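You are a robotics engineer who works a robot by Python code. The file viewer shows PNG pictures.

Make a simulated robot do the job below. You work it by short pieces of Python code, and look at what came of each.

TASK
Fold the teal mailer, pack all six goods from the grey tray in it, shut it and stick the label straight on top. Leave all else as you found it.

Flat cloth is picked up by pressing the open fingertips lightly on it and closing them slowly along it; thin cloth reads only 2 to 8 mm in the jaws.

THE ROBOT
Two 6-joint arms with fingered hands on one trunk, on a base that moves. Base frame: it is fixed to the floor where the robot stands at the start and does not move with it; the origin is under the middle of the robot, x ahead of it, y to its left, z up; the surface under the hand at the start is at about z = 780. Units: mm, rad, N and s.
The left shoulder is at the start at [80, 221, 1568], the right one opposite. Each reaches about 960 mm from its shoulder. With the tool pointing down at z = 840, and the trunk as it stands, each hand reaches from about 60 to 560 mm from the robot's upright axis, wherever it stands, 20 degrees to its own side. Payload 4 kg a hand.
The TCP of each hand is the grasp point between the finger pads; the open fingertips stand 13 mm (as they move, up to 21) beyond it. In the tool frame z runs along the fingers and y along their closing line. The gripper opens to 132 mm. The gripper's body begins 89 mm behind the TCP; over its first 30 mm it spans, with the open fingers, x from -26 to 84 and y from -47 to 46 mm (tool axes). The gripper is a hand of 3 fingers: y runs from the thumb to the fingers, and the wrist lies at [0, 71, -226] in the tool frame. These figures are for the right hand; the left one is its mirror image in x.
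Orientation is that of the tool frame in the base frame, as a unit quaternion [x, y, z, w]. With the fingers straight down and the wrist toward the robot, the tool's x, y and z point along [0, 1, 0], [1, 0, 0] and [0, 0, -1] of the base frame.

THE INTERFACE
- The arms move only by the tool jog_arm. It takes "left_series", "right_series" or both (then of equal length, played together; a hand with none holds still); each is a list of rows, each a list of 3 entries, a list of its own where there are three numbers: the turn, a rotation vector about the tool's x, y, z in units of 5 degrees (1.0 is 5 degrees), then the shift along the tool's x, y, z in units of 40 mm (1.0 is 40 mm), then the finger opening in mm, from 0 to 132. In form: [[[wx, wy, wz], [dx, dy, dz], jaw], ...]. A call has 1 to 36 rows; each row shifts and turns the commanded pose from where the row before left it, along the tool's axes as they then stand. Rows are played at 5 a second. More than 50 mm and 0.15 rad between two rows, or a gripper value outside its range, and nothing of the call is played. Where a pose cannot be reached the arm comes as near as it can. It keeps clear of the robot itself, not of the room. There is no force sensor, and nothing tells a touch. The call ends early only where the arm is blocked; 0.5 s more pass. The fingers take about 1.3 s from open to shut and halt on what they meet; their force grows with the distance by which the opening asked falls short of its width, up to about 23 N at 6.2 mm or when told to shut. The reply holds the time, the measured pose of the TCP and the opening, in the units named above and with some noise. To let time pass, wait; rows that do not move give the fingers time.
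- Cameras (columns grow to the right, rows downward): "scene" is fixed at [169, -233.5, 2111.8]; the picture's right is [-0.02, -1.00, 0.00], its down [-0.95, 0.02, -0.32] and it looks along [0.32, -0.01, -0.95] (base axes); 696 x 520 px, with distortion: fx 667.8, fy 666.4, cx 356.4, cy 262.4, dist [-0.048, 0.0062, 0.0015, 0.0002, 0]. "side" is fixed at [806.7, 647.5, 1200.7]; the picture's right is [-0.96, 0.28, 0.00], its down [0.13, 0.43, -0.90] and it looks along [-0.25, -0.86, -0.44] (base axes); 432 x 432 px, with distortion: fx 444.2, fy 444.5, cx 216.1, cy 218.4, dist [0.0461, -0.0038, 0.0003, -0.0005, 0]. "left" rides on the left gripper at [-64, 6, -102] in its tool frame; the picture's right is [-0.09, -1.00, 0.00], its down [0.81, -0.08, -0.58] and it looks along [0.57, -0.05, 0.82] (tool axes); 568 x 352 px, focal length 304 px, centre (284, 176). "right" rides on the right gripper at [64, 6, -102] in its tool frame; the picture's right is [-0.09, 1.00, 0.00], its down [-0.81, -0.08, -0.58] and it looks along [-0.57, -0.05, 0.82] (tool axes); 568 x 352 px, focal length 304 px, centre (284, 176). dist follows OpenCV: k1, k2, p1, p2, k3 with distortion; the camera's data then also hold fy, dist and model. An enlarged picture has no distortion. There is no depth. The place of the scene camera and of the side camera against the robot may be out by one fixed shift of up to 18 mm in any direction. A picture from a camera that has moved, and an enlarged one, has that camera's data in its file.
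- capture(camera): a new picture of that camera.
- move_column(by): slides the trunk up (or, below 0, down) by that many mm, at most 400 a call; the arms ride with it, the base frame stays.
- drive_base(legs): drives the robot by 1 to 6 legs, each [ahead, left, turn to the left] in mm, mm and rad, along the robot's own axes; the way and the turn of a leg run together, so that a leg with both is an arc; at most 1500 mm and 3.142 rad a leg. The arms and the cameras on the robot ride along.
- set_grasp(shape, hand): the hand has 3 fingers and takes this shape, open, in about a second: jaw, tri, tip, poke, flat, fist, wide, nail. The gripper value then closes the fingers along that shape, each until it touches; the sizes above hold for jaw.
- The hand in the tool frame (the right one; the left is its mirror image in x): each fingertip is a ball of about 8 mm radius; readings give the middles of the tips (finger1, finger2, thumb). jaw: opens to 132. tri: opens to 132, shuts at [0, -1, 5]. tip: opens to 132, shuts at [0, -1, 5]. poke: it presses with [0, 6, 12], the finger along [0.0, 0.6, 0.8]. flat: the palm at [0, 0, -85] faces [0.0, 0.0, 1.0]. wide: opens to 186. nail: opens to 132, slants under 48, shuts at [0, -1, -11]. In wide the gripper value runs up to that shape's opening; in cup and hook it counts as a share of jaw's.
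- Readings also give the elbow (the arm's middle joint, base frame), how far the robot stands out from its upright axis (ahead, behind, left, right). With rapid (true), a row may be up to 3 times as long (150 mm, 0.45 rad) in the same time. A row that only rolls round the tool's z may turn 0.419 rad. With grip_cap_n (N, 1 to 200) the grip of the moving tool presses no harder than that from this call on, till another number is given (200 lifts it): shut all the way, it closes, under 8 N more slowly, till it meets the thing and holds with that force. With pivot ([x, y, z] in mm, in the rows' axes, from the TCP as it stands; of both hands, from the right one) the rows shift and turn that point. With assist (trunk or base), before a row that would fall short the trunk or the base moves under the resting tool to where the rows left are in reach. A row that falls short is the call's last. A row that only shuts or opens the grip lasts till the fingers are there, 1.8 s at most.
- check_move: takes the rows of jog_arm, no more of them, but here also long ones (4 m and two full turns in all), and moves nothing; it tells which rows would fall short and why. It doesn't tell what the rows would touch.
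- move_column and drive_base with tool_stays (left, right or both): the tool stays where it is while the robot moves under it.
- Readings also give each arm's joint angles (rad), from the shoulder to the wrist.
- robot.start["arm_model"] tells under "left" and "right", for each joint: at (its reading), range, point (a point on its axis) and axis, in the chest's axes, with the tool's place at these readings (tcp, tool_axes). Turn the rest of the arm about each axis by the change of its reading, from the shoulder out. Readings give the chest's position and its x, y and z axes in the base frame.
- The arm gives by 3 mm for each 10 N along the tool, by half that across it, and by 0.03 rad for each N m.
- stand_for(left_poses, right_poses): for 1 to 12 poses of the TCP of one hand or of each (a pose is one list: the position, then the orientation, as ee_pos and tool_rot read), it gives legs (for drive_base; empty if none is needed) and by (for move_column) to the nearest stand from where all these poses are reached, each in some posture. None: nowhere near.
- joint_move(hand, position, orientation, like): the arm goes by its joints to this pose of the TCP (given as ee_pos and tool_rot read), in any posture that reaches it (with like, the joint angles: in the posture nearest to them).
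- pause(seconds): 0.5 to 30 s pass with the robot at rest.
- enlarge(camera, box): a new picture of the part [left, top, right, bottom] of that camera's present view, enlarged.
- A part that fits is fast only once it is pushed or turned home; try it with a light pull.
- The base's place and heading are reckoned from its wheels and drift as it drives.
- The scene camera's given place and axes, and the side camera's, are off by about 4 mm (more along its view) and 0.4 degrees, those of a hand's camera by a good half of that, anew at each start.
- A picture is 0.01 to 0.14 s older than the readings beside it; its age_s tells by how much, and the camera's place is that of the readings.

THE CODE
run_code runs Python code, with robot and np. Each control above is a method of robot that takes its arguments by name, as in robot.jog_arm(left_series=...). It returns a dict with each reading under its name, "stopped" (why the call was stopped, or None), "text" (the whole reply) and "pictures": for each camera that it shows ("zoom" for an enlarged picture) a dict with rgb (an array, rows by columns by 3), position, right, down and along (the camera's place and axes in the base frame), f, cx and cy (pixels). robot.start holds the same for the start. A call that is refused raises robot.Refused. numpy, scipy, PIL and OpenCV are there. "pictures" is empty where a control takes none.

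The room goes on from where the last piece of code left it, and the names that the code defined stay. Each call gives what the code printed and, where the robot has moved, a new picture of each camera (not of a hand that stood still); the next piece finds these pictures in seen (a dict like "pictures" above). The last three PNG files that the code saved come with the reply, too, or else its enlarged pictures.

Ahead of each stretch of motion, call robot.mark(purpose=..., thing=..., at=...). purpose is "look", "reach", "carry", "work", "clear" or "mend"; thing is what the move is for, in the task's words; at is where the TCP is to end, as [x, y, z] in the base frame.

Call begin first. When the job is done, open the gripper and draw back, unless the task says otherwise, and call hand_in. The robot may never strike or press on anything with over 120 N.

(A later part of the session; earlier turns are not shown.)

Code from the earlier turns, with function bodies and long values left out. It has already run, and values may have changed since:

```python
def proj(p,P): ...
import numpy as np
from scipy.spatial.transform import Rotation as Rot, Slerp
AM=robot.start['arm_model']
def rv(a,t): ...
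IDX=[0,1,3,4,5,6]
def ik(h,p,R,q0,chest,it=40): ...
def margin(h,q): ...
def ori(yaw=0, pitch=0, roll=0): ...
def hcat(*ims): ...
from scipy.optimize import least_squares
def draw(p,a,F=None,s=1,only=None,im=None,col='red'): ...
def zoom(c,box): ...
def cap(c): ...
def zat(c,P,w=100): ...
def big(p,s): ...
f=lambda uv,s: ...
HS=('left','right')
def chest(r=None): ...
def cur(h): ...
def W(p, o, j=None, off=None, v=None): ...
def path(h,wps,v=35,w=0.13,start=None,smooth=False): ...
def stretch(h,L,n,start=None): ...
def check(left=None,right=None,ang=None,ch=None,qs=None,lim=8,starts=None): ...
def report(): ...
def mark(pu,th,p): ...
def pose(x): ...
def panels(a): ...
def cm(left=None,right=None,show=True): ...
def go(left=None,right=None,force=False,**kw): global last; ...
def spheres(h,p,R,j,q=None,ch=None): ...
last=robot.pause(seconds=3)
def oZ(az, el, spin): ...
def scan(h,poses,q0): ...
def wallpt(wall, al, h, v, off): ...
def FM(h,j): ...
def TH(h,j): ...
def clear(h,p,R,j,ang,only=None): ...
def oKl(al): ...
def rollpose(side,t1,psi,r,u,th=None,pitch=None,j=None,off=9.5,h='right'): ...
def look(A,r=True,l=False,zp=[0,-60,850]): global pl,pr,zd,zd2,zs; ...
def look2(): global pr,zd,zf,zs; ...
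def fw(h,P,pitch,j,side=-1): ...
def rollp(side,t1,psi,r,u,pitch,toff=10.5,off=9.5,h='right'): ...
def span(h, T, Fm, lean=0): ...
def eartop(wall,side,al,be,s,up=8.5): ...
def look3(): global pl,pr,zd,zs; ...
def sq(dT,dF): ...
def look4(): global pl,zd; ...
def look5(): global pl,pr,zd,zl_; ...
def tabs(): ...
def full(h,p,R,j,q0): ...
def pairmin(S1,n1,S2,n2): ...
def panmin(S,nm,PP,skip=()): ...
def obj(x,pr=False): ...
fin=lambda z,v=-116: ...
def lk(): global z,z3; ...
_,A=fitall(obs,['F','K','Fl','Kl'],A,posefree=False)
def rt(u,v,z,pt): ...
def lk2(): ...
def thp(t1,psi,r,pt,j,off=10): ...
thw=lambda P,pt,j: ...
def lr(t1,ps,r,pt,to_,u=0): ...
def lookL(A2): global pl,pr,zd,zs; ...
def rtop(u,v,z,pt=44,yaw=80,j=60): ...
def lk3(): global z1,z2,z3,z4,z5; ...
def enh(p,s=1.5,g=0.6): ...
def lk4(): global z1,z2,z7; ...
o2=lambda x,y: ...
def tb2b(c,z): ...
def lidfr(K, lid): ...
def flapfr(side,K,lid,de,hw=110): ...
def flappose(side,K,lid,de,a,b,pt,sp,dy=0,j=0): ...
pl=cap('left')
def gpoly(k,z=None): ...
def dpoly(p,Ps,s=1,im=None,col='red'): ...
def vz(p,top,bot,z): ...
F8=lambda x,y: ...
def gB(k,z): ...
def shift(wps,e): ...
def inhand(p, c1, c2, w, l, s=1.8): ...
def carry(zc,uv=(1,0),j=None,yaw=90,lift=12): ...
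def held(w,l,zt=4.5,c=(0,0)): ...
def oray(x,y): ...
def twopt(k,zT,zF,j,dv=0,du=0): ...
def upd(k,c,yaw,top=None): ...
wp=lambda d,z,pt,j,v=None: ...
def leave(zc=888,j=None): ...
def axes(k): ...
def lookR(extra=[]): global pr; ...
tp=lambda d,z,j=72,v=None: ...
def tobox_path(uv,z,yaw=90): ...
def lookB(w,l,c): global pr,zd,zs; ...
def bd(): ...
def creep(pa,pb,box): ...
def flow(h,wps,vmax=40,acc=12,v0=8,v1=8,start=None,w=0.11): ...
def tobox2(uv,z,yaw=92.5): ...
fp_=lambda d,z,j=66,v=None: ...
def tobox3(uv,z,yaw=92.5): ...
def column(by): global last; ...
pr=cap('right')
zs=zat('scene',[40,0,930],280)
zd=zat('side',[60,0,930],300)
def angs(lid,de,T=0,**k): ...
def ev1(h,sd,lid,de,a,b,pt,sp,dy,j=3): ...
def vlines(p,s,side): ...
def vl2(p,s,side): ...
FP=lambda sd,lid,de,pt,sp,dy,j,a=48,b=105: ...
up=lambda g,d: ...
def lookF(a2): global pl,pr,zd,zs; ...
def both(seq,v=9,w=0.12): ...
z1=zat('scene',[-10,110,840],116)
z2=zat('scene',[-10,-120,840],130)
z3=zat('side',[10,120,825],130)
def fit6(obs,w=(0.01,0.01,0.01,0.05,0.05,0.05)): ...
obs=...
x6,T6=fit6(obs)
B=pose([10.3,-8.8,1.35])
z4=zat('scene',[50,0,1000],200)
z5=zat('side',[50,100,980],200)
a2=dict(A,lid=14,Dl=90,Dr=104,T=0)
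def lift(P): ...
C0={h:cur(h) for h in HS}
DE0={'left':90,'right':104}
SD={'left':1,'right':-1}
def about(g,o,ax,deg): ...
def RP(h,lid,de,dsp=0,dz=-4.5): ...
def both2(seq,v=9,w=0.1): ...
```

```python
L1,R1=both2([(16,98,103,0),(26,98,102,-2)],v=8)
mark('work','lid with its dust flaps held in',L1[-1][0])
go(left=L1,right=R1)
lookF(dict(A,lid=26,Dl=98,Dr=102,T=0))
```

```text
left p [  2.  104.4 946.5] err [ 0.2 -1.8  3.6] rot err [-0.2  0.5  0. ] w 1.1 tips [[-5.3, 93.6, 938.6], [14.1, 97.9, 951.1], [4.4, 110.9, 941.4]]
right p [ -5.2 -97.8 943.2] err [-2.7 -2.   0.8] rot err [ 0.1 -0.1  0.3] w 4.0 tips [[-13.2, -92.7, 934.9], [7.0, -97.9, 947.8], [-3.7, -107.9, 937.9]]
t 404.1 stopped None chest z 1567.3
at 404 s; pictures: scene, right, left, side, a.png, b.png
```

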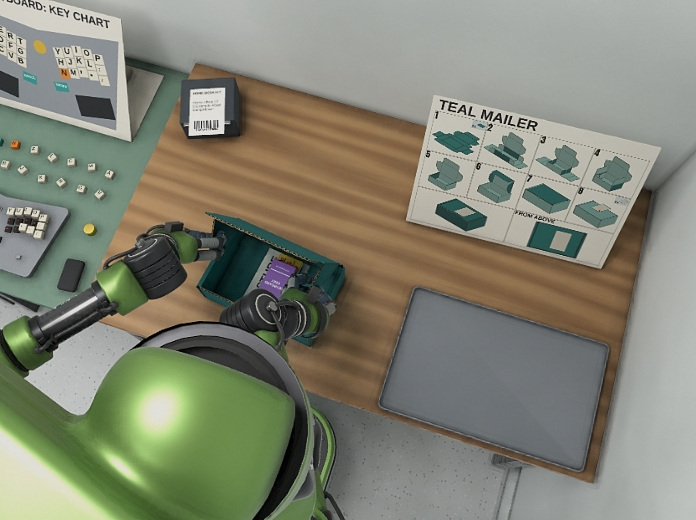

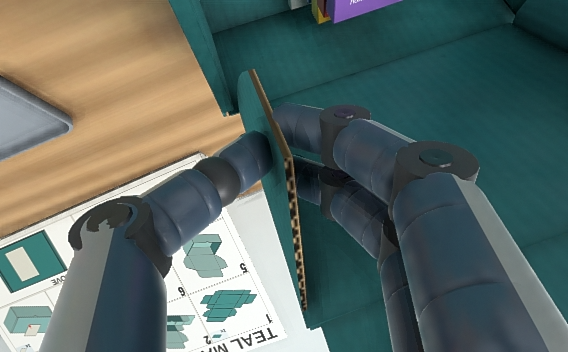

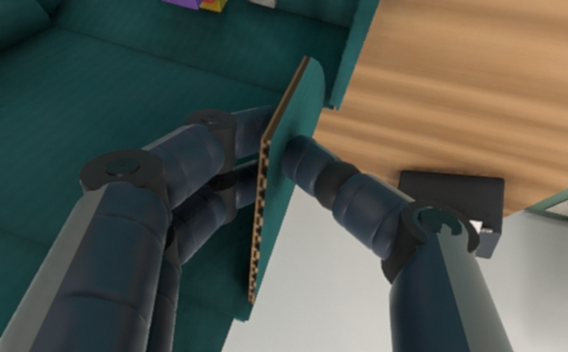

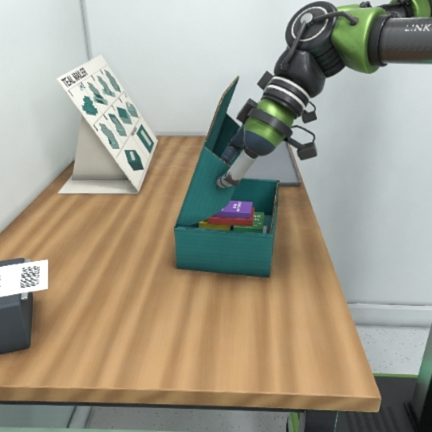

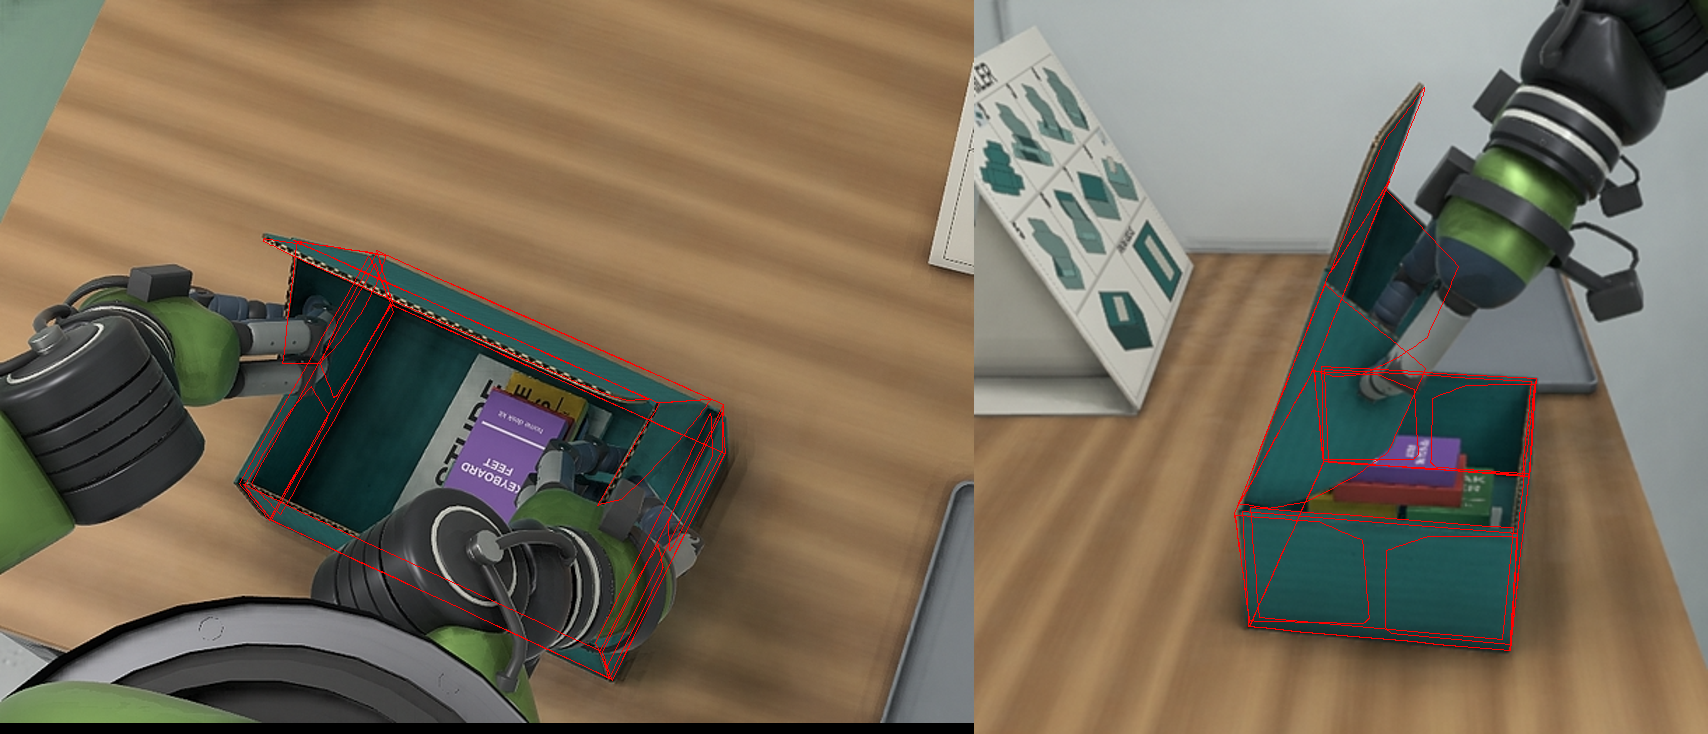

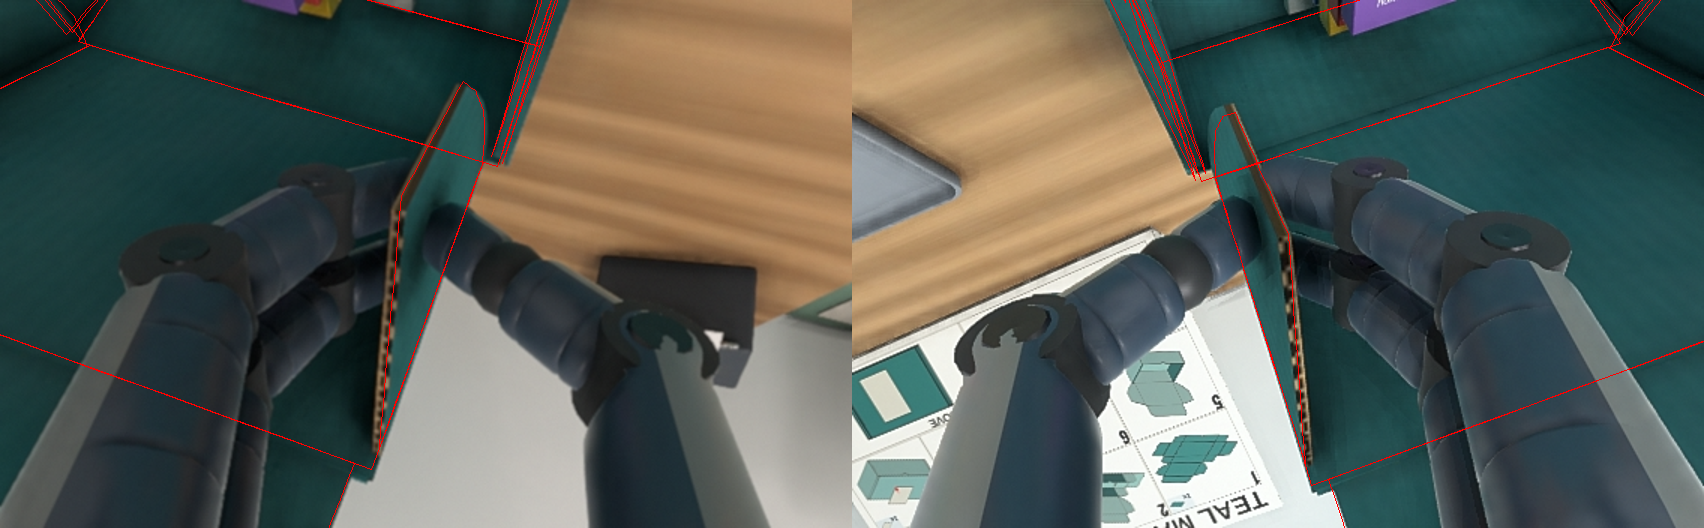

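```python
def both2(seq,v=9,w=0.1,dzl=-6.5,dzr=-5):
    L=path('left',[RP('left',s[0],s[1],s[3],dzl) for s in seq],v=v,w=w,start=cur('left')[:2]+(0,))
    R=path('right',[RP('right',s[0],s[2],s[3],dzr) for s in seq],v=v,w=w,start=cur('right')[:2]+(0,))
    n=max(len(L),len(R));return stretch('left',L,n,cur('left')[:2]+(0,)),stretch('right',R,n,cur('right')[:2]+(0,))
L1,R1=both2([(36,96,100,-5),(46,94,98,-8)],v=9)
mark('work','lid with its dust flaps held in',L1[-1][0])
go(left=L1,right=R1)
lookF(dict(A,lid=46,Dl=94,Dr=98,T=0))
```

```text
left p [-23.  108.4 912.1] err [-2.2 -1.   4.5] rot err [-0.3  0.1 -0.2] w 1.3 tips [[-28.0, 99.4, 901.7], [-12.2, 100.9, 919.0], [-19.3, 114.8, 907.7]]
right p [ -28.5 -100.9  907. ] err [-2.9 -1.6  0.3] rot err [ 0.1 -0.5  0.4] w 2.7 tips [[-33.7, -95.9, 896.7], [-17.4, -99.4, 913.7], [-25.8, -111.1, 902.2]]
t 405.9 stopped None chest z 1567.2
at 406 s; pictures: scene, right, left, side, a.png, b.png
```

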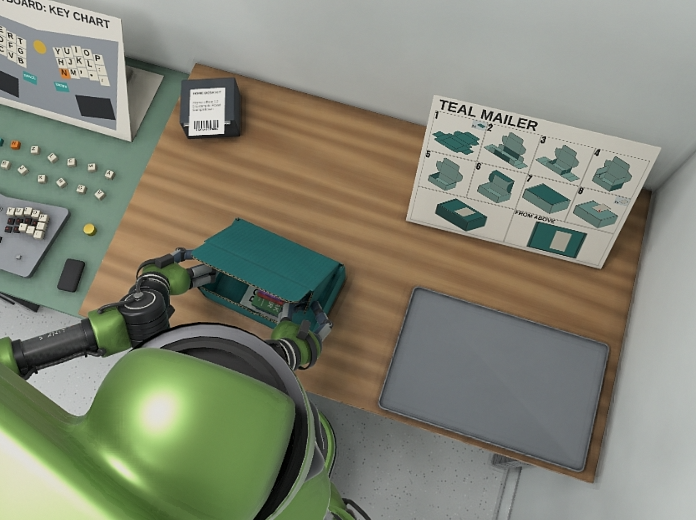

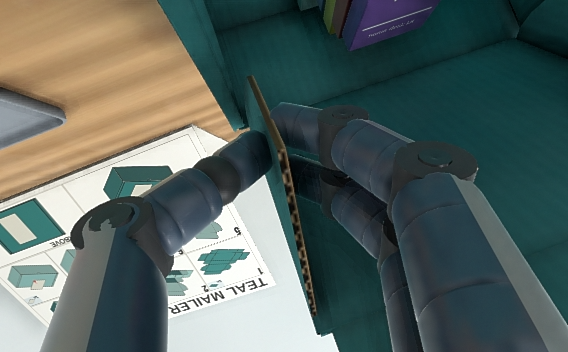

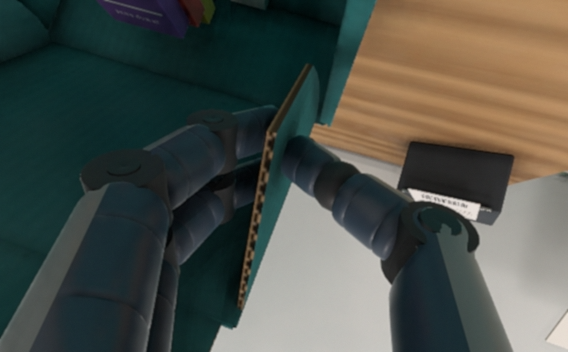

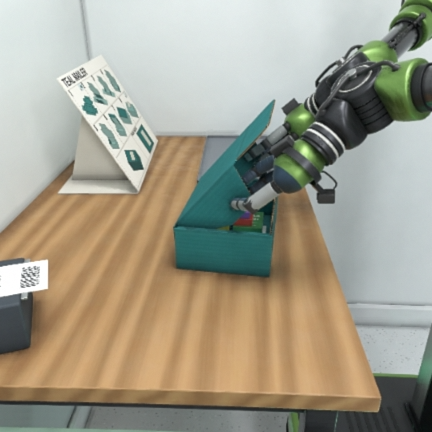

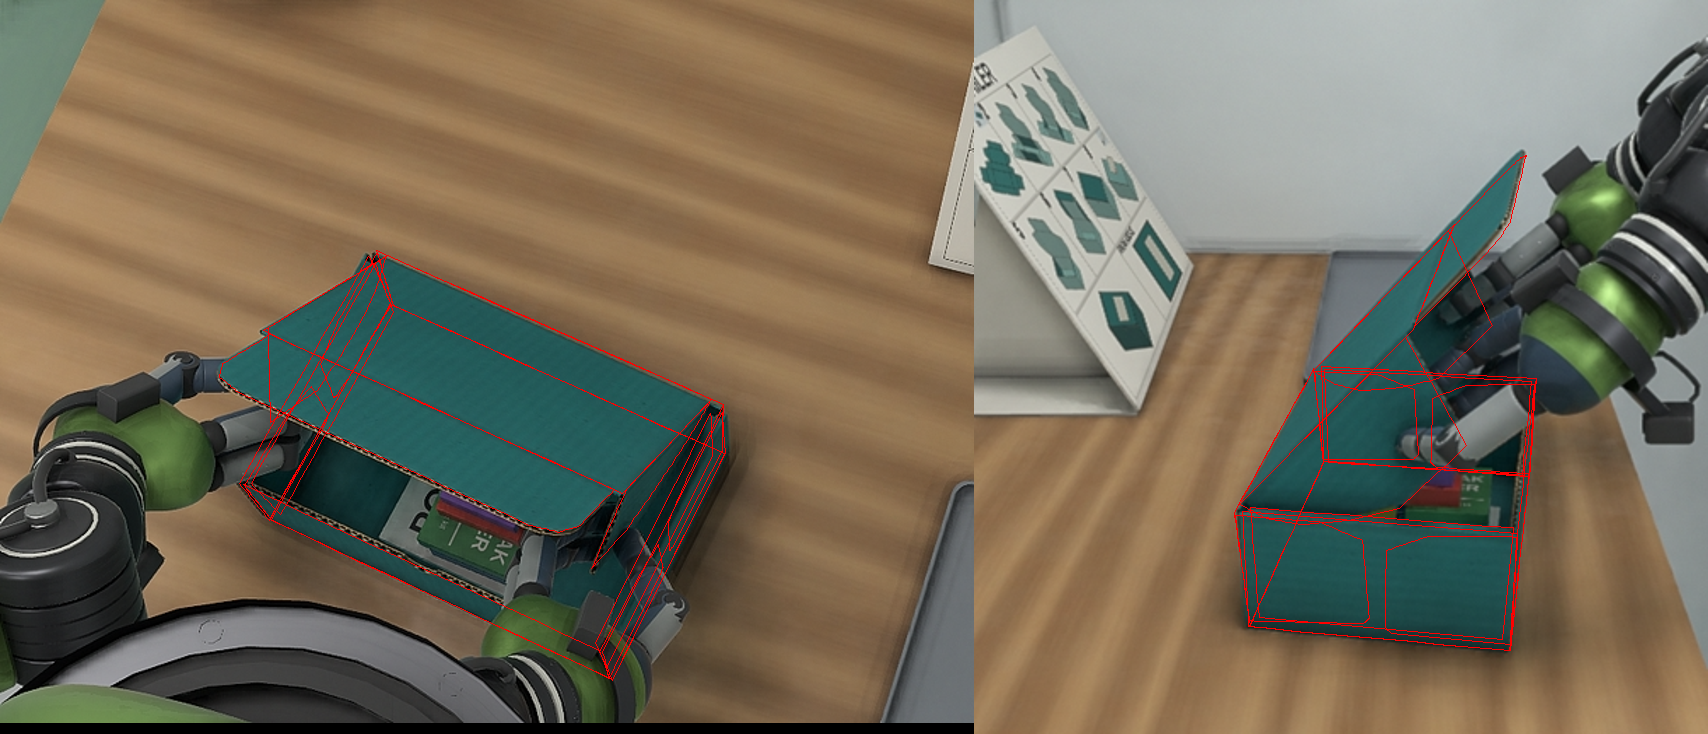

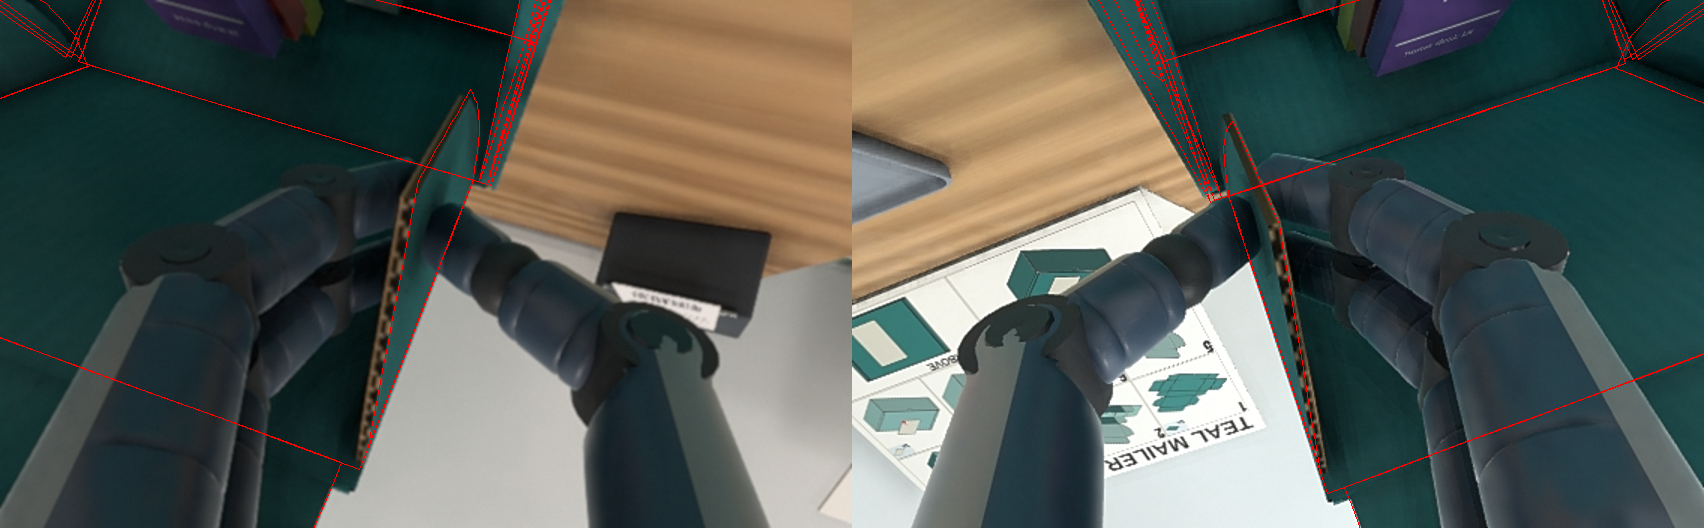

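```python
HG=np.array([85.6,0,859.])
def tuckfr(al,T,H=None):
    H=HG if H is None else H
    a=np.radians(al);C=H+155*np.array([-np.cos(a),0,np.sin(a)]);t=np.radians(180-al+T)
    td=np.array([np.cos(t),0,np.sin(t)]);o=np.array([np.sin(t),0,-np.cos(t)])
    return C,td,o
def oR(e,s,ps=0):
    c=np.array([np.sin(np.radians(s)),0,-np.cos(np.radians(s))]);V=np.array([0,1.,0]);e=np.radians(e)
    z=np.cos(e)*V+np.sin(e)*c;y=np.sin(e)*V-np.cos(e)*c
    return rv(c,np.radians(ps))@np.array([np.cross(y,z),y,z]).T
def TP(al,T,r,v,e,s,j=132,gap=0,ps=0,H=None):
    C,td,o=tuckfr(al,T,H);R=oR(e,s,ps)
    # the midpoint of the two fingertips at radius r, nearer ball touching
    d=abs(12*R[:,0]@o)
    P=C+r*td+(9.5+d+gap)*o+[0,v,0]
    return W(P,R,j,[0,j/2+8,5])
def aT(al,T,**k): return dict(A,lid=94.5-al,Dl=88,Dr=88,T=T,**k)
ch=chest();q0=np.array(last['right_joint angles']);print(q0.round(2),np.array(AM['right']['range']).round(2).tolist())
for e in (35,45,55):
  for al,T in ((48.5,0),(45,45),(40,90),(33,105),(24,105)):
    out=[]
    for s in (-48,-30,-15,0,15,30,45,60,75):
        if abs(s-(T-al))>50: continue
        g=TP(al,T,50,-45,e,s);q,er=ik('right',B(g[0]),B.R@g[1],q0,ch);m=margin('right',q)
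        S,nm=spheres('right',*g[:3],q,ch);pm=panmin(S,nm,panels(aT(al,T)),skip=[('f1tip','T'),('f2tip','T')])
        out.append('%d:%s m%.2f j%d c%.0f %s/%s'%(s,'X' if er>2e-3 else '',m.min(),IDX[m.argmin()]+1,*pm))
    print(e,al,T,' | '.join(out))
```

```text
[-0.85 -0.51  0.    1.72 -0.9  -1.37  0.03] [[-1.87, 1.87], [-1.15, 2.16], [0.0, 0.0], [0.03, 2.57], [-2.86, 2.86], [-2.01, 2.01], [-3.0, 3.0]]
35 48.5 0 -48:X m0.00 j6 c4 f1d/T | -30:X m0.00 j6 c4 f1d/T | -15: m0.19 j6 c4 f1d/T | 0: m0.44 j6 c3 f1d/T
35 45 45 -48:X m0.00 j6 c3 f2d/T | -30: m0.08 j6 c4 f2d/T | -15: m0.32 j6 c4 f2d/T | 0: m0.59 j6 c1 thtip/R | 15: m0.67 j2 c2 thtip/R | 30: m0.60 j2 c4 f1d/T | 45: m0.56 j2 c3 f1d/T
35 40 90 0: m0.72 j6 c1 thtip/R | 15: m0.71 j2 c1 thtip/R | 30: m0.66 j2 c1 thtip/R | 45: m0.45 j7 c1 thtip/R | 60: m0.64 j2 c3 thtip/R | 75:X m0.00 j5 c4 f1d/T
35 33 105 30: m0.70 j2 c1 thtip/R | 45: m0.31 j7 c1 thtip/R | 60: m0.71 j2 c1 thtip/R | 75:X m0.00 j1 c3 thtip/R
35 24 105 45: m0.12 j7 c1 thtip/R | 60:X m0.16 j6 c-3 f1tip/F | 75:X m0.00 j2 c-5 f1tip/F
45 48.5 0 -48:X m0.00 j6 c6 f1d/T | -30:X m0.00 j6 c5 f1d/T | -15: m0.11 j6 c5 f1d/T | 0: m0.37 j6 c4 f1d/T
45 45 45 -48:X m0.00 j6 c4 f2d/T | -30: m0.01 j6 c5 f2d/T | -15: m0.25 j6 c6 f2d/T | 0: m0.53 j6 c6 f1d/T | 15: m0.62 j4 c6 f1d/T | 30: m0.54 j2 c5 f1d/T | 45: m0.48 j2 c4 f1d/T
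45 40 90 0: m0.67 j6 c4 f2d/T | 15: m0.66 j2 c5 f2d/T | 30: m0.59 j2 c5 f2d/T | 45: m0.56 j2 c6 f2d/T | 60:X m0.39 j6 c6 f1d/T | 75:X m0.00 j5 c5 f1d/T
45 33 105 30: m0.63 j2 c4 f2d/T | 45: m0.60 j2 c5 f2d/T | 60:X m0.00 j5 c6 f2d/T | 75:X m0.00 j5 c6 f1d/T
45 24 105 45: m0.63 j2 c2 f1tip/F | 60:X m0.00 j4 c-3 f1tip/F | 75:X m0.00 j5 c-5 f1tip/F
55 48.5 0 -48:X m0.00 j6 c7 f1d/T | -30:X m0.00 j6 c7 f1d/T | -15: m0.02 j6 c6 f1d/T | 0: m0.28 j6 c5 f1d/T
55 45 45 -48:X m0.00 j6 c5 f2d/T | -30:X m0.00 j6 c6 f2d/T | -15: m0.16 j6 c7 f2d/T | 0: m0.44 j6 c7 f1d/T | 15: m0.53 j4 c7 f1d/T | 30: m0.49 j2 c6 f1d/T | 45: m0.43 j2 c5 f1d/T
55 40 90 0: m0.57 j6 c5 f2d/T | 15: m0.63 j2 c6 f2d/T | 30: m0.54 j2 c7 f2d/T | 45: m0.50 j2 c7 f2d/T | 60: m0.51 j2 c7 f1d/T | 75: m0.56 j2 c6 f1d/T
55 33 105 30: m0.58 j2 c5 f2d/T | 45: m0.54 j2 c6 f2d/T | 60: m0.56 j2 c7 f2d/T | 75: m0.64 j2 c7 f1d/T
55 24 105 45: m0.57 j2 c2 f1tip/F | 60: m0.60 j2 c-3 f1tip/F | 75: m0.69 j2 c-5 f1tip/F
at 406 s; pictures: none, as the robot has not moved
```

```python
def TP(al,T,r,v,e,s,j=132,gap=0,ps=0,H=None):
    # the finger nearer the tuck's free edge touches at radius r
    C,td,o=tuckfr(al,T,H);R=oR(e,s,ps);sg=1 if R[:,0]@td>0 else -1
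    P=C+r*td+(9.5+gap)*o+[0,v,0]
    return W(P,R,j,[12*sg,j/2+8,5])
seqT=[(48.5,0,58,0),(47,15,56,0),(46,30,54,0),(45,45,52,6),(43,60,52,22),(41,75,52,39),(38,90,52,56),(33,105,52,74),(27,105,52,78),(24,104,52,80)]
for e in (50,55,60):
    q=q0.copy();print('e',e)
    for al,T,r,s in seqT:
        g=TP(al,T,r,-30,e,s);q,er=ik('right',B(g[0]),B.R@g[1],q,ch);m=margin('right',q)
        S,nm=spheres('right',*g[:3],q,ch);pm=panmin(S,nm,panels(aT(al,T)),skip=[(k,'T') for k in('f1tip','f2tip','f1d','f2d')])
        wr=g[0]+g[1]@[0,71,-226]
        print(al,T,g[0].round(0),'wrist',wr.round(0),q[IDX].round(2),'X' if er>2e-3 else '','m%.2f'%m.min(),'c%.0f %s/%s'%pm)
print(B.inv(last['chest position']))
```

```text
e 50
48.5 0 [-36. -90. 981.] wrist [ -36. -181. 1200.] [-0.   -0.33  2.01 -0.   -1.68 -1.44]  m0.33 c11 f1m/T
47 15 [-51. -90. 966.] wrist [ -51. -181. 1185.] [-0.01 -0.37  1.99 -0.   -1.63 -1.43]  m0.38 c14 f1m/T
46 30 [-59. -90. 951.] wrist [ -59. -181. 1170.] [-0.02 -0.39  1.96 -0.   -1.57 -1.42]  m0.43 c16 f1m/T
45 45 [-59. -90. 936.] wrist [ -82. -181. 1153.] [-0.03 -0.44  1.95 -0.02 -1.41 -1.4 ]  m0.60 c17 f1m/T
43 60 [-53. -90. 923.] wrist [-135. -181. 1125.] [-0.09 -0.56  1.93 -0.1  -1.   -1.32]  m0.59 c17 f1m/T
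41 75 [-43. -90. 913.] wrist [-181. -181. 1083.] [-0.17 -0.62  1.83 -0.35 -0.57 -1.04]  m0.53 c17 f1m/T
38 90 [-33. -90. 905.] wrist [-214. -181. 1027.] [-0.29 -0.61  1.63 -1.34 -0.35  0.  ]  m0.54 c17 f1m/T
33 105 [-24. -90. 896.] wrist [-234. -181.  957.] [-0.41 -0.51  1.31 -2.22 -0.67  0.93]  m0.64 c17 f1m/T
27 105 [-27. -90. 883.] wrist [-241. -181.  929.] [-0.47 -0.45  1.16 -2.29 -0.82  1.05]  m0.58 c13 f1tip/F
24 104 [-29. -90. 877.] wrist [-245. -181.  915.] [-0.5  -0.42  1.07 -2.31 -0.9   1.1 ]  m0.56 c5 f1tip/F
e 55
48.5 0 [-36. -93. 986.] wrist [ -36. -165. 1212.] [-0.06 -0.32  2.04 -0.09 -1.73 -1.39]  m0.27 c13 f1m/T
47 15 [-51. -93. 972.] wrist [ -51. -165. 1198.] [-0.08 -0.36  2.02 -0.09 -1.68 -1.37]  m0.33 c17 f1m/T
46 30 [-59. -93. 956.] wrist [ -59. -165. 1182.] [-0.08 -0.38  1.99 -0.09 -1.63 -1.36]  m0.38 c19 f1m/T
45 45 [-60. -93. 941.] wrist [ -84. -165. 1166.] [-0.11 -0.44  1.98 -0.11 -1.46 -1.32]  m0.54 c20 f1m/T
43 60 [-55. -93. 928.] wrist [-139. -165. 1137.] [-0.19 -0.57  1.97 -0.23 -1.08 -1.16]  m0.58 c20 f1m/T
41 75 [-46. -93. 917.] wrist [-188. -165. 1093.] [-0.32 -0.64  1.86 -0.57 -0.71 -0.75]  m0.51 c20 f1m/T
38 90 [-38. -93. 908.] wrist [-225. -165. 1034.] [-0.51 -0.63  1.66 -1.28 -0.63  0.07]  m0.52 c20 f1m/T
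33 105 [-29. -93. 898.] wrist [-246. -165.  960.] [-0.7  -0.52  1.33 -1.82 -0.91  0.73]  m0.63 c20 f1m/T
27 105 [-33. -93. 884.] wrist [-254. -165.  931.] [-0.79 -0.46  1.17 -1.87 -1.05  0.86]  m0.69 c13 f1tip/F
24 104 [-35. -93. 878.] wrist [-257. -165.  917.] [-0.83 -0.42  1.08 -1.88 -1.12  0.92]  m0.73 c5 f1tip/F
e 60
48.5 0 [-36. -97. 992.] wrist [ -36. -148. 1223.] [-0.13 -0.31  2.06 -0.17 -1.79 -1.35]  m0.21 c15 f1m/T
47 15 [-51. -97. 977.] wrist [ -51. -148. 1209.] [-0.14 -0.35  2.05 -0.17 -1.74 -1.32]  m0.26 c19 f1m/T
46 30 [-59. -97. 962.] wrist [ -59. -148. 1193.] [-0.15 -0.37  2.02 -0.17 -1.69 -1.31]  m0.31 c21 f1m/T
45 45 [-61. -97. 947.] wrist [ -85. -148. 1177.] [-0.18 -0.44  2.01 -0.2  -1.54 -1.25]  m0.47 c21 f2tip/lid
43 60 [-57. -97. 933.] wrist [-144. -148. 1147.] [-0.29 -0.57  2.   -0.34 -1.17 -1.02]  m0.56 c21 f2tip/lid
41 75 [-50. -97. 922.] wrist [-195. -148. 1101.] [-0.48 -0.64  1.89 -0.69 -0.89 -0.55]  m0.51 c21 f2tip/lid
38 90 [-42. -97. 911.] wrist [-234. -148. 1040.] [-0.73 -0.63  1.68 -1.2  -0.9   0.11]  m0.52 c21 f2tip/lid
33 105 [-35. -97. 899.] wrist [-257. -148.  963.] [-0.96 -0.51  1.34 -1.56 -1.17  0.65]  m0.64 c20 f2tip/lid
27 105 [-38. -97. 885.] wrist [-264. -148.  933.] [-1.05 -0.45  1.18 -1.59 -1.27  0.78]  m0.71 c13 f1tip/F
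24 104 [-40. -97. 879.] wrist [-268. -148.  919.] [-1.09 -0.41  1.09 -1.59 -1.33  0.85]  m0.68 c5 f1tip/F
[-396.98689651   -6.68577359 1567.2       ]
at 406 s; pictures: none, as the robot has not moved
```

```python
gR=cur('right');E=55;VC=-30
g0=TP(48.5,0,58,VC,E,0,gap=1);g1=TP(48.5,0,58,VC,E,0,gap=22)
Rm=Slerp([0,1],Rot.from_matrix([gR[1],g0[1]]))
a_=(gR[0]+[0,-8,0],gR[1],26,None)
b_=(gR[0]+[0,-10,0]-52*gR[1][:,2],gR[1],30,None)
c_=(np.array([-72,-165,965.]),Rm(0.4).as_matrix(),50,None)
d_=(np.array([-42,-160,1010.]),Rm(0.85).as_matrix(),110,None)
Ra=path('right',[a_],v=3)+flow('right',[b_,c_,d_,g1,g0],vmax=32,acc=10,v0=10,v1=5,start=a_[:3])
check(right=Ra,ang=aT(48.5,0),lim=8);cm(right=Ra)
Rf=path('right',[TP(al,T,r,VC,E,s) for al,T,r,s in seqT[1:]],v=9,w=0.11,start=g0[:3])
print(len(Ra),len(Rf));cm(right=Ra+Rf)
print(g0[0],g1[0])
```

```text
rows 18 margins {'left': (np.float64(0.75), 'j2', 17), 'right': (np.float64(0.23), 'j6', 15)} max dq {'left': np.float64(0.02), 'right': np.float64(0.36)}
   right/thtip/Dr (-7.4, 0); right/thd/Dr (-0.0, 0); hands ((66.3), 'wrist', 'wrist', 0); right/f1tip/T (1.5, 17); right/f2tip/T (7.8, 11); right/f1d/T (6.2, 17)
check_move: every row is in reach
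18 22
check_move: every row is in reach
[-35.6740352  -93.48513346 987.13618297] [ -19.94596507  -93.48513346 1001.05120398]
at 406 s; pictures: scene, side
```

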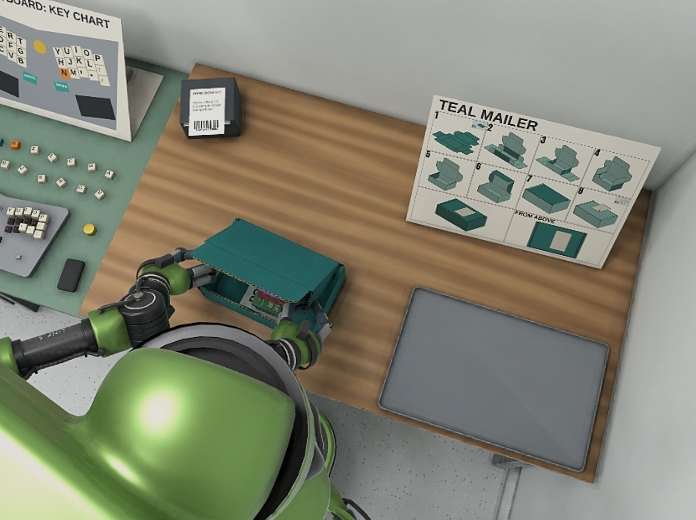

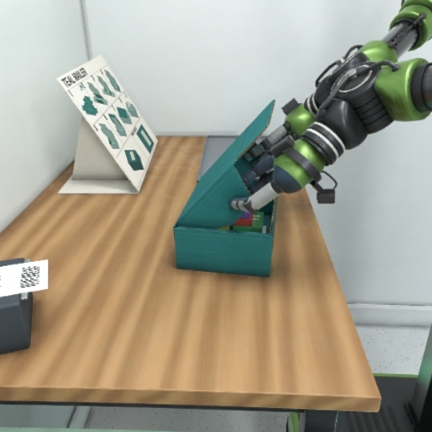

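```python
gL=cur('left')
c_=(np.array([-74,-174,963.]),Rm(0.4).as_matrix(),50,None)
d_=(np.array([-40,-168,1012.]),Rm(0.85).as_matrix(),110,None)
Ra0=path('right',[a_],v=3)
Ra1=flow('right',[b_,c_,d_,g1,g0],vmax=32,acc=10,v0=10,v1=5,start=a_[:3])
La0=stretch('left',path('left',[(gL[0]+[0,4,-1],gL[1],0,None)],v=2),len(Ra0))
check(left=La0,right=Ra0+Ra1,ang=aT(48.5,0),lim=10)
mark('reach','tuck flap of the lid',g0[0])
go(left=La0,right=Ra0+Ra1)
def lookT(a2,c=[-20,0,920]):
    global pl,pr,zs,zd
    pl=cap('left');pr=cap('right');zs=zat('scene',c,260);zd=zat('side',[c[0]+20,60,c[2]],220)
    hcat(draw(zs,a2,s=1.4,only=['lid','T','F','L','R','K']),draw(zd,a2,s=1.9,only=['lid','T','F','L','K','Dl'])).save('a.png');hcat(draw(pl,a2,s=1.5,only=['lid','T','F','L','R','K']),draw(pr,a2,s=1.5,only=['lid','T','F','L','R','K'])).save('b.png')
lookT(aT(48.5,0))
```

```text
rows 18 margins {'left': (np.float64(0.74), 'j2', 0), 'right': (np.float64(0.22), 'j6', 15)} max dq {'left': np.float64(0.02), 'right': np.float64(0.4)}
   left/f1tip/Dl (-0.1, 17); left/f1d/Dl (5.7, 2); left/f2tip/Dl (-3.6, 17); left/f2d/Dl (2.2, 2); left/f2m/Dl (5.7, 2); left/thtip/Dl (-2.8, 0); left/thd/Dl (4.9, 0); right/thtip/Dr (-7.4, 0); right/thd/Dr (-0.0, 0); hands ((67.6), 'wrist', 'wrist', 0); right/f1tip/T (1.5, 17); right/f1d/T (6.2, 17)
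left p [-22.9 111.4 909.1] err [-2.2 -2.1  2.5] rot err [-0.2  0.2 -0.2] w 0.6 tips [[-28.7, 103.4, 899.2], [-12.8, 103.3, 917.3], [-19.3, 117.8, 904.7]]
right p [-35.1 -95.2 986.1] err [ 0.6 -1.8 -1. ] rot err [-0.1 -0.3  0.1] w 131.5 tips [[-46.6, -31.6, 1024.8], [-23.0, -32.0, 1023.7], [-35.1, -154.4, 940.8]]
t 410.7 stopped None chest z 1567.3
at 411 s; pictures: scene, right, left, side, a.png, b.png
```

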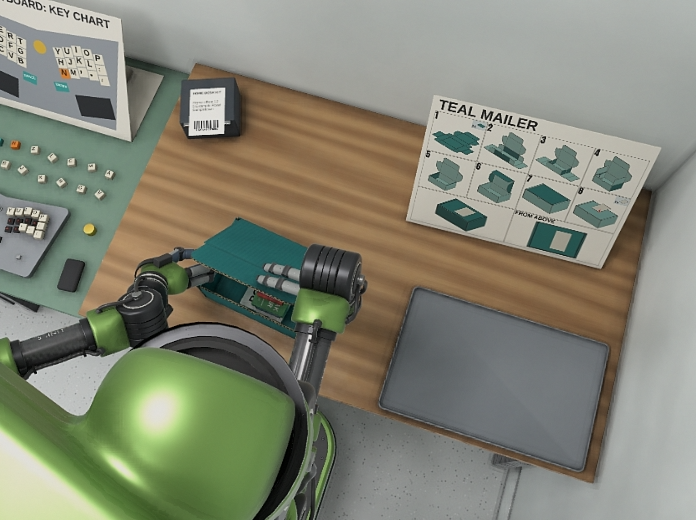

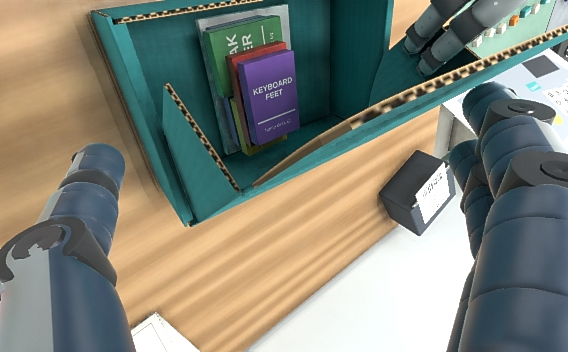

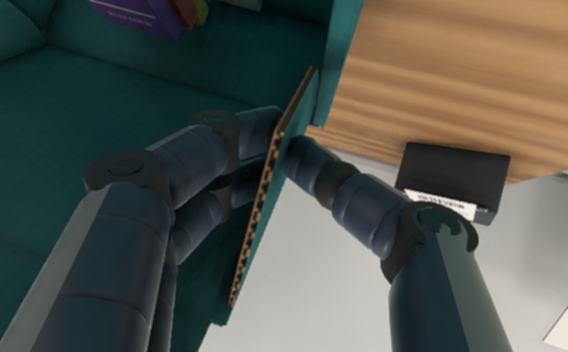

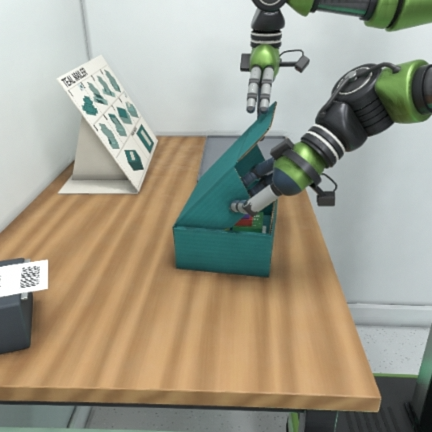

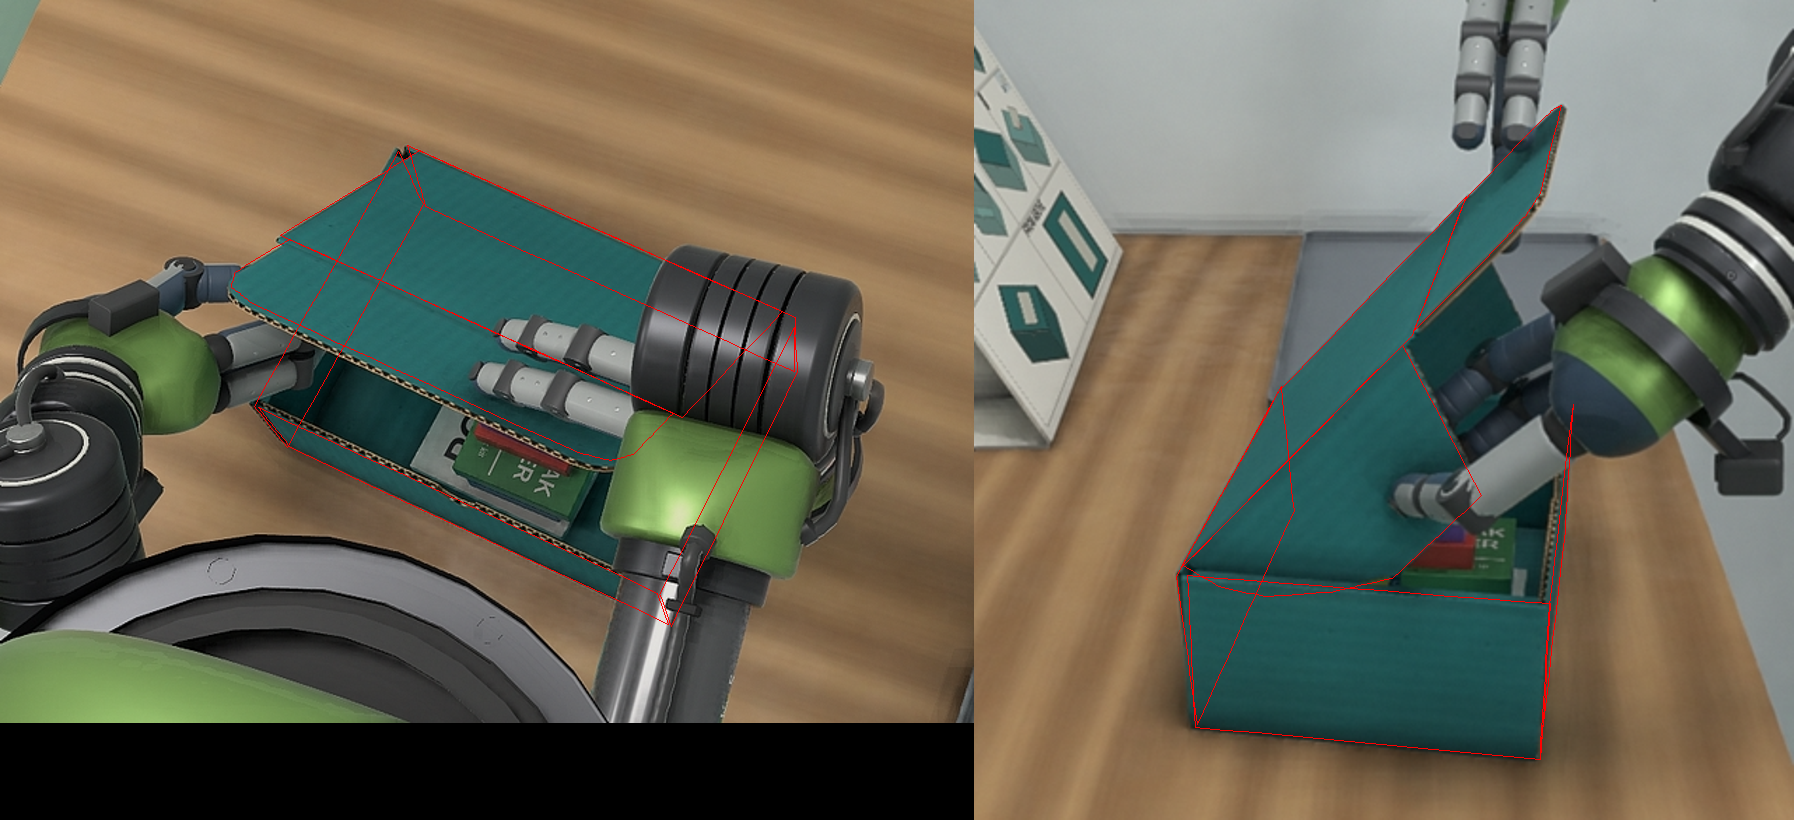

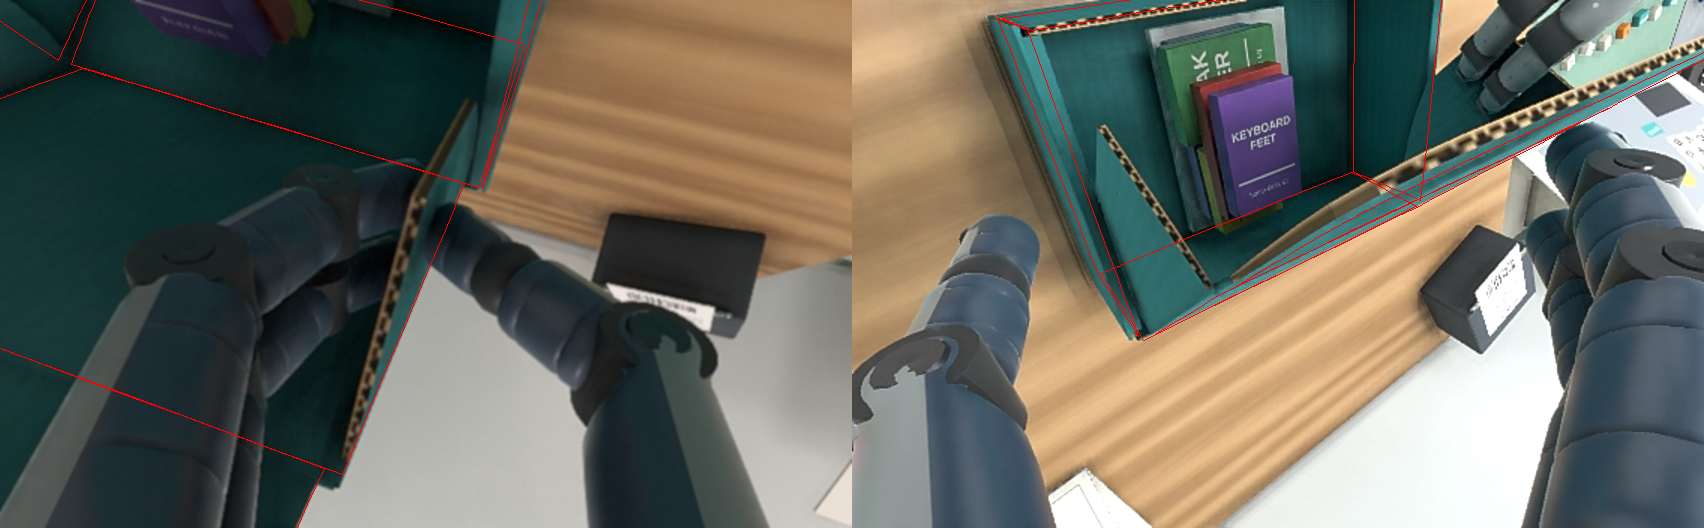

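```python
qL=np.array(last['left_joint angles']);ch=chest()
def fence(yaw,pitch,roll,j,v,z,u=95):
    R=ori(yaw,pitch,roll);T_=np.array([[12,j/2+8,5],[-12,j/2+8,5],[0,-j/2-9,4]])@R.T
    k=np.argmin(T_[:2,0]);p=np.array([u,v,z])-T_[k];return (p,R,j,None),p+T_
for yaw,pitch,roll in ((-90,20,-25),(-95,20,-25),(-90,30,-15),(-93,30,-15),(-93,25,-20),(-93,15,-20),(-92,35,-10)):
    g,T_=fence(yaw,pitch,roll,90,-35,848)
    q,er=ik('left',B(g[0]),B.R@g[1],qL,ch);m=margin('left',q)
    S,nm=spheres('left',*g[:3],q,ch);pm=panmin(S,nm,panels(aT(48.5,0)),skip=[(k,'K') for k in('f1tip','f2tip','thtip')])
    SR,nr=spheres('right',*cur('right'),np.array(last['right_joint angles']),ch);D=np.linalg.norm(S[:,None,:3]-SR[None,:,:3],axis=2)-S[:,None,3]-SR[None,:,3]
    print((yaw,pitch,roll),g[0].round(0),T_.round(0).tolist(),q[IDX].round(2),'X' if er>2e-3 else '','m%.2f'%m.min(),'c%.0f %s/%s'%pm,'hands',D.min().round(0))
```

```text
(-90, 20, -25) [100.  17. 831.] [[117.0, -35.0, 838.0], [95.0, -35.0, 848.0], [91.0, 66.0, 811.0]] [-0.47  0.82  0.03 -0.18 -1.38 -1.23] X m0.00 c1 thd/K hands 121.0
(-95, 20, -25) [105.  16. 831.] [[117.0, -37.0, 838.0], [95.0, -35.0, 848.0], [100.0, 66.0, 811.0]] [-0.48  0.83  0.03 -0.21 -1.37 -1.28] X m0.00 c4 f1d/K hands 127.0
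(-90, 30, -15) [101.  13. 823.] [[118.0, -35.0, 842.0], [95.0, -35.0, 848.0], [93.0, 58.0, 794.0]] [-0.43  0.78  0.03 -0.09 -1.12 -1.24] X m0.00 c2 f1d/K hands 126.0
(-93, 30, -15) [103.  13. 823.] [[118.0, -36.0, 842.0], [95.0, -35.0, 848.0], [98.0, 58.0, 794.0]] [-0.43  0.78  0.03 -0.11 -1.12 -1.28] X m0.00 c3 f1d/K hands 130.0
(-93, 25, -20) [103.  15. 827.] [[118.0, -36.0, 840.0], [95.0, -35.0, 848.0], [96.0, 62.0, 802.0]] [-0.46  0.81  0.03 -0.16 -1.25 -1.26] X m0.00 c3 f1d/K hands 126.0
(-93, 15, -20) [106.  17. 836.] [[118.0, -36.0, 840.0], [95.0, -35.0, 848.0], [103.0, 68.0, 819.0]] [-0.52  0.83  0.03 -0.28 -1.34 -1.18] X m0.00 c3 f1d/K hands 113.0
(-92, 35, -10) [104.  11. 820.] [[119.0, -36.0, 844.0], [95.0, -35.0, 848.0], [99.0, 53.0, 786.0]] [-0.41  0.76  0.03 -0.05 -0.98 -1.3 ] X m0.00 c-2 cam/lid hands 133.0
at 411 s; pictures: none, as the robot has not moved
```

```python
zl1=zoom('scene',[165,70,255,150]);zl2=zoom('side',[0,240,76,316])
prz=cap('right');zl3=zoom('right',[370,140,490,245])
big(zl1,1.5).save('a.png');big(zl2,2).save('b.png');big(zl3,1.8).save('c.png');print(zl1['rgb'].shape,zl2['rgb'].shape,zl3['rgb'].shape)
```

```text
(517, 696, 3) (432, 432, 3) (352, 568, 3)
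at 411 s; pictures: a.png, b.png, c.png
```

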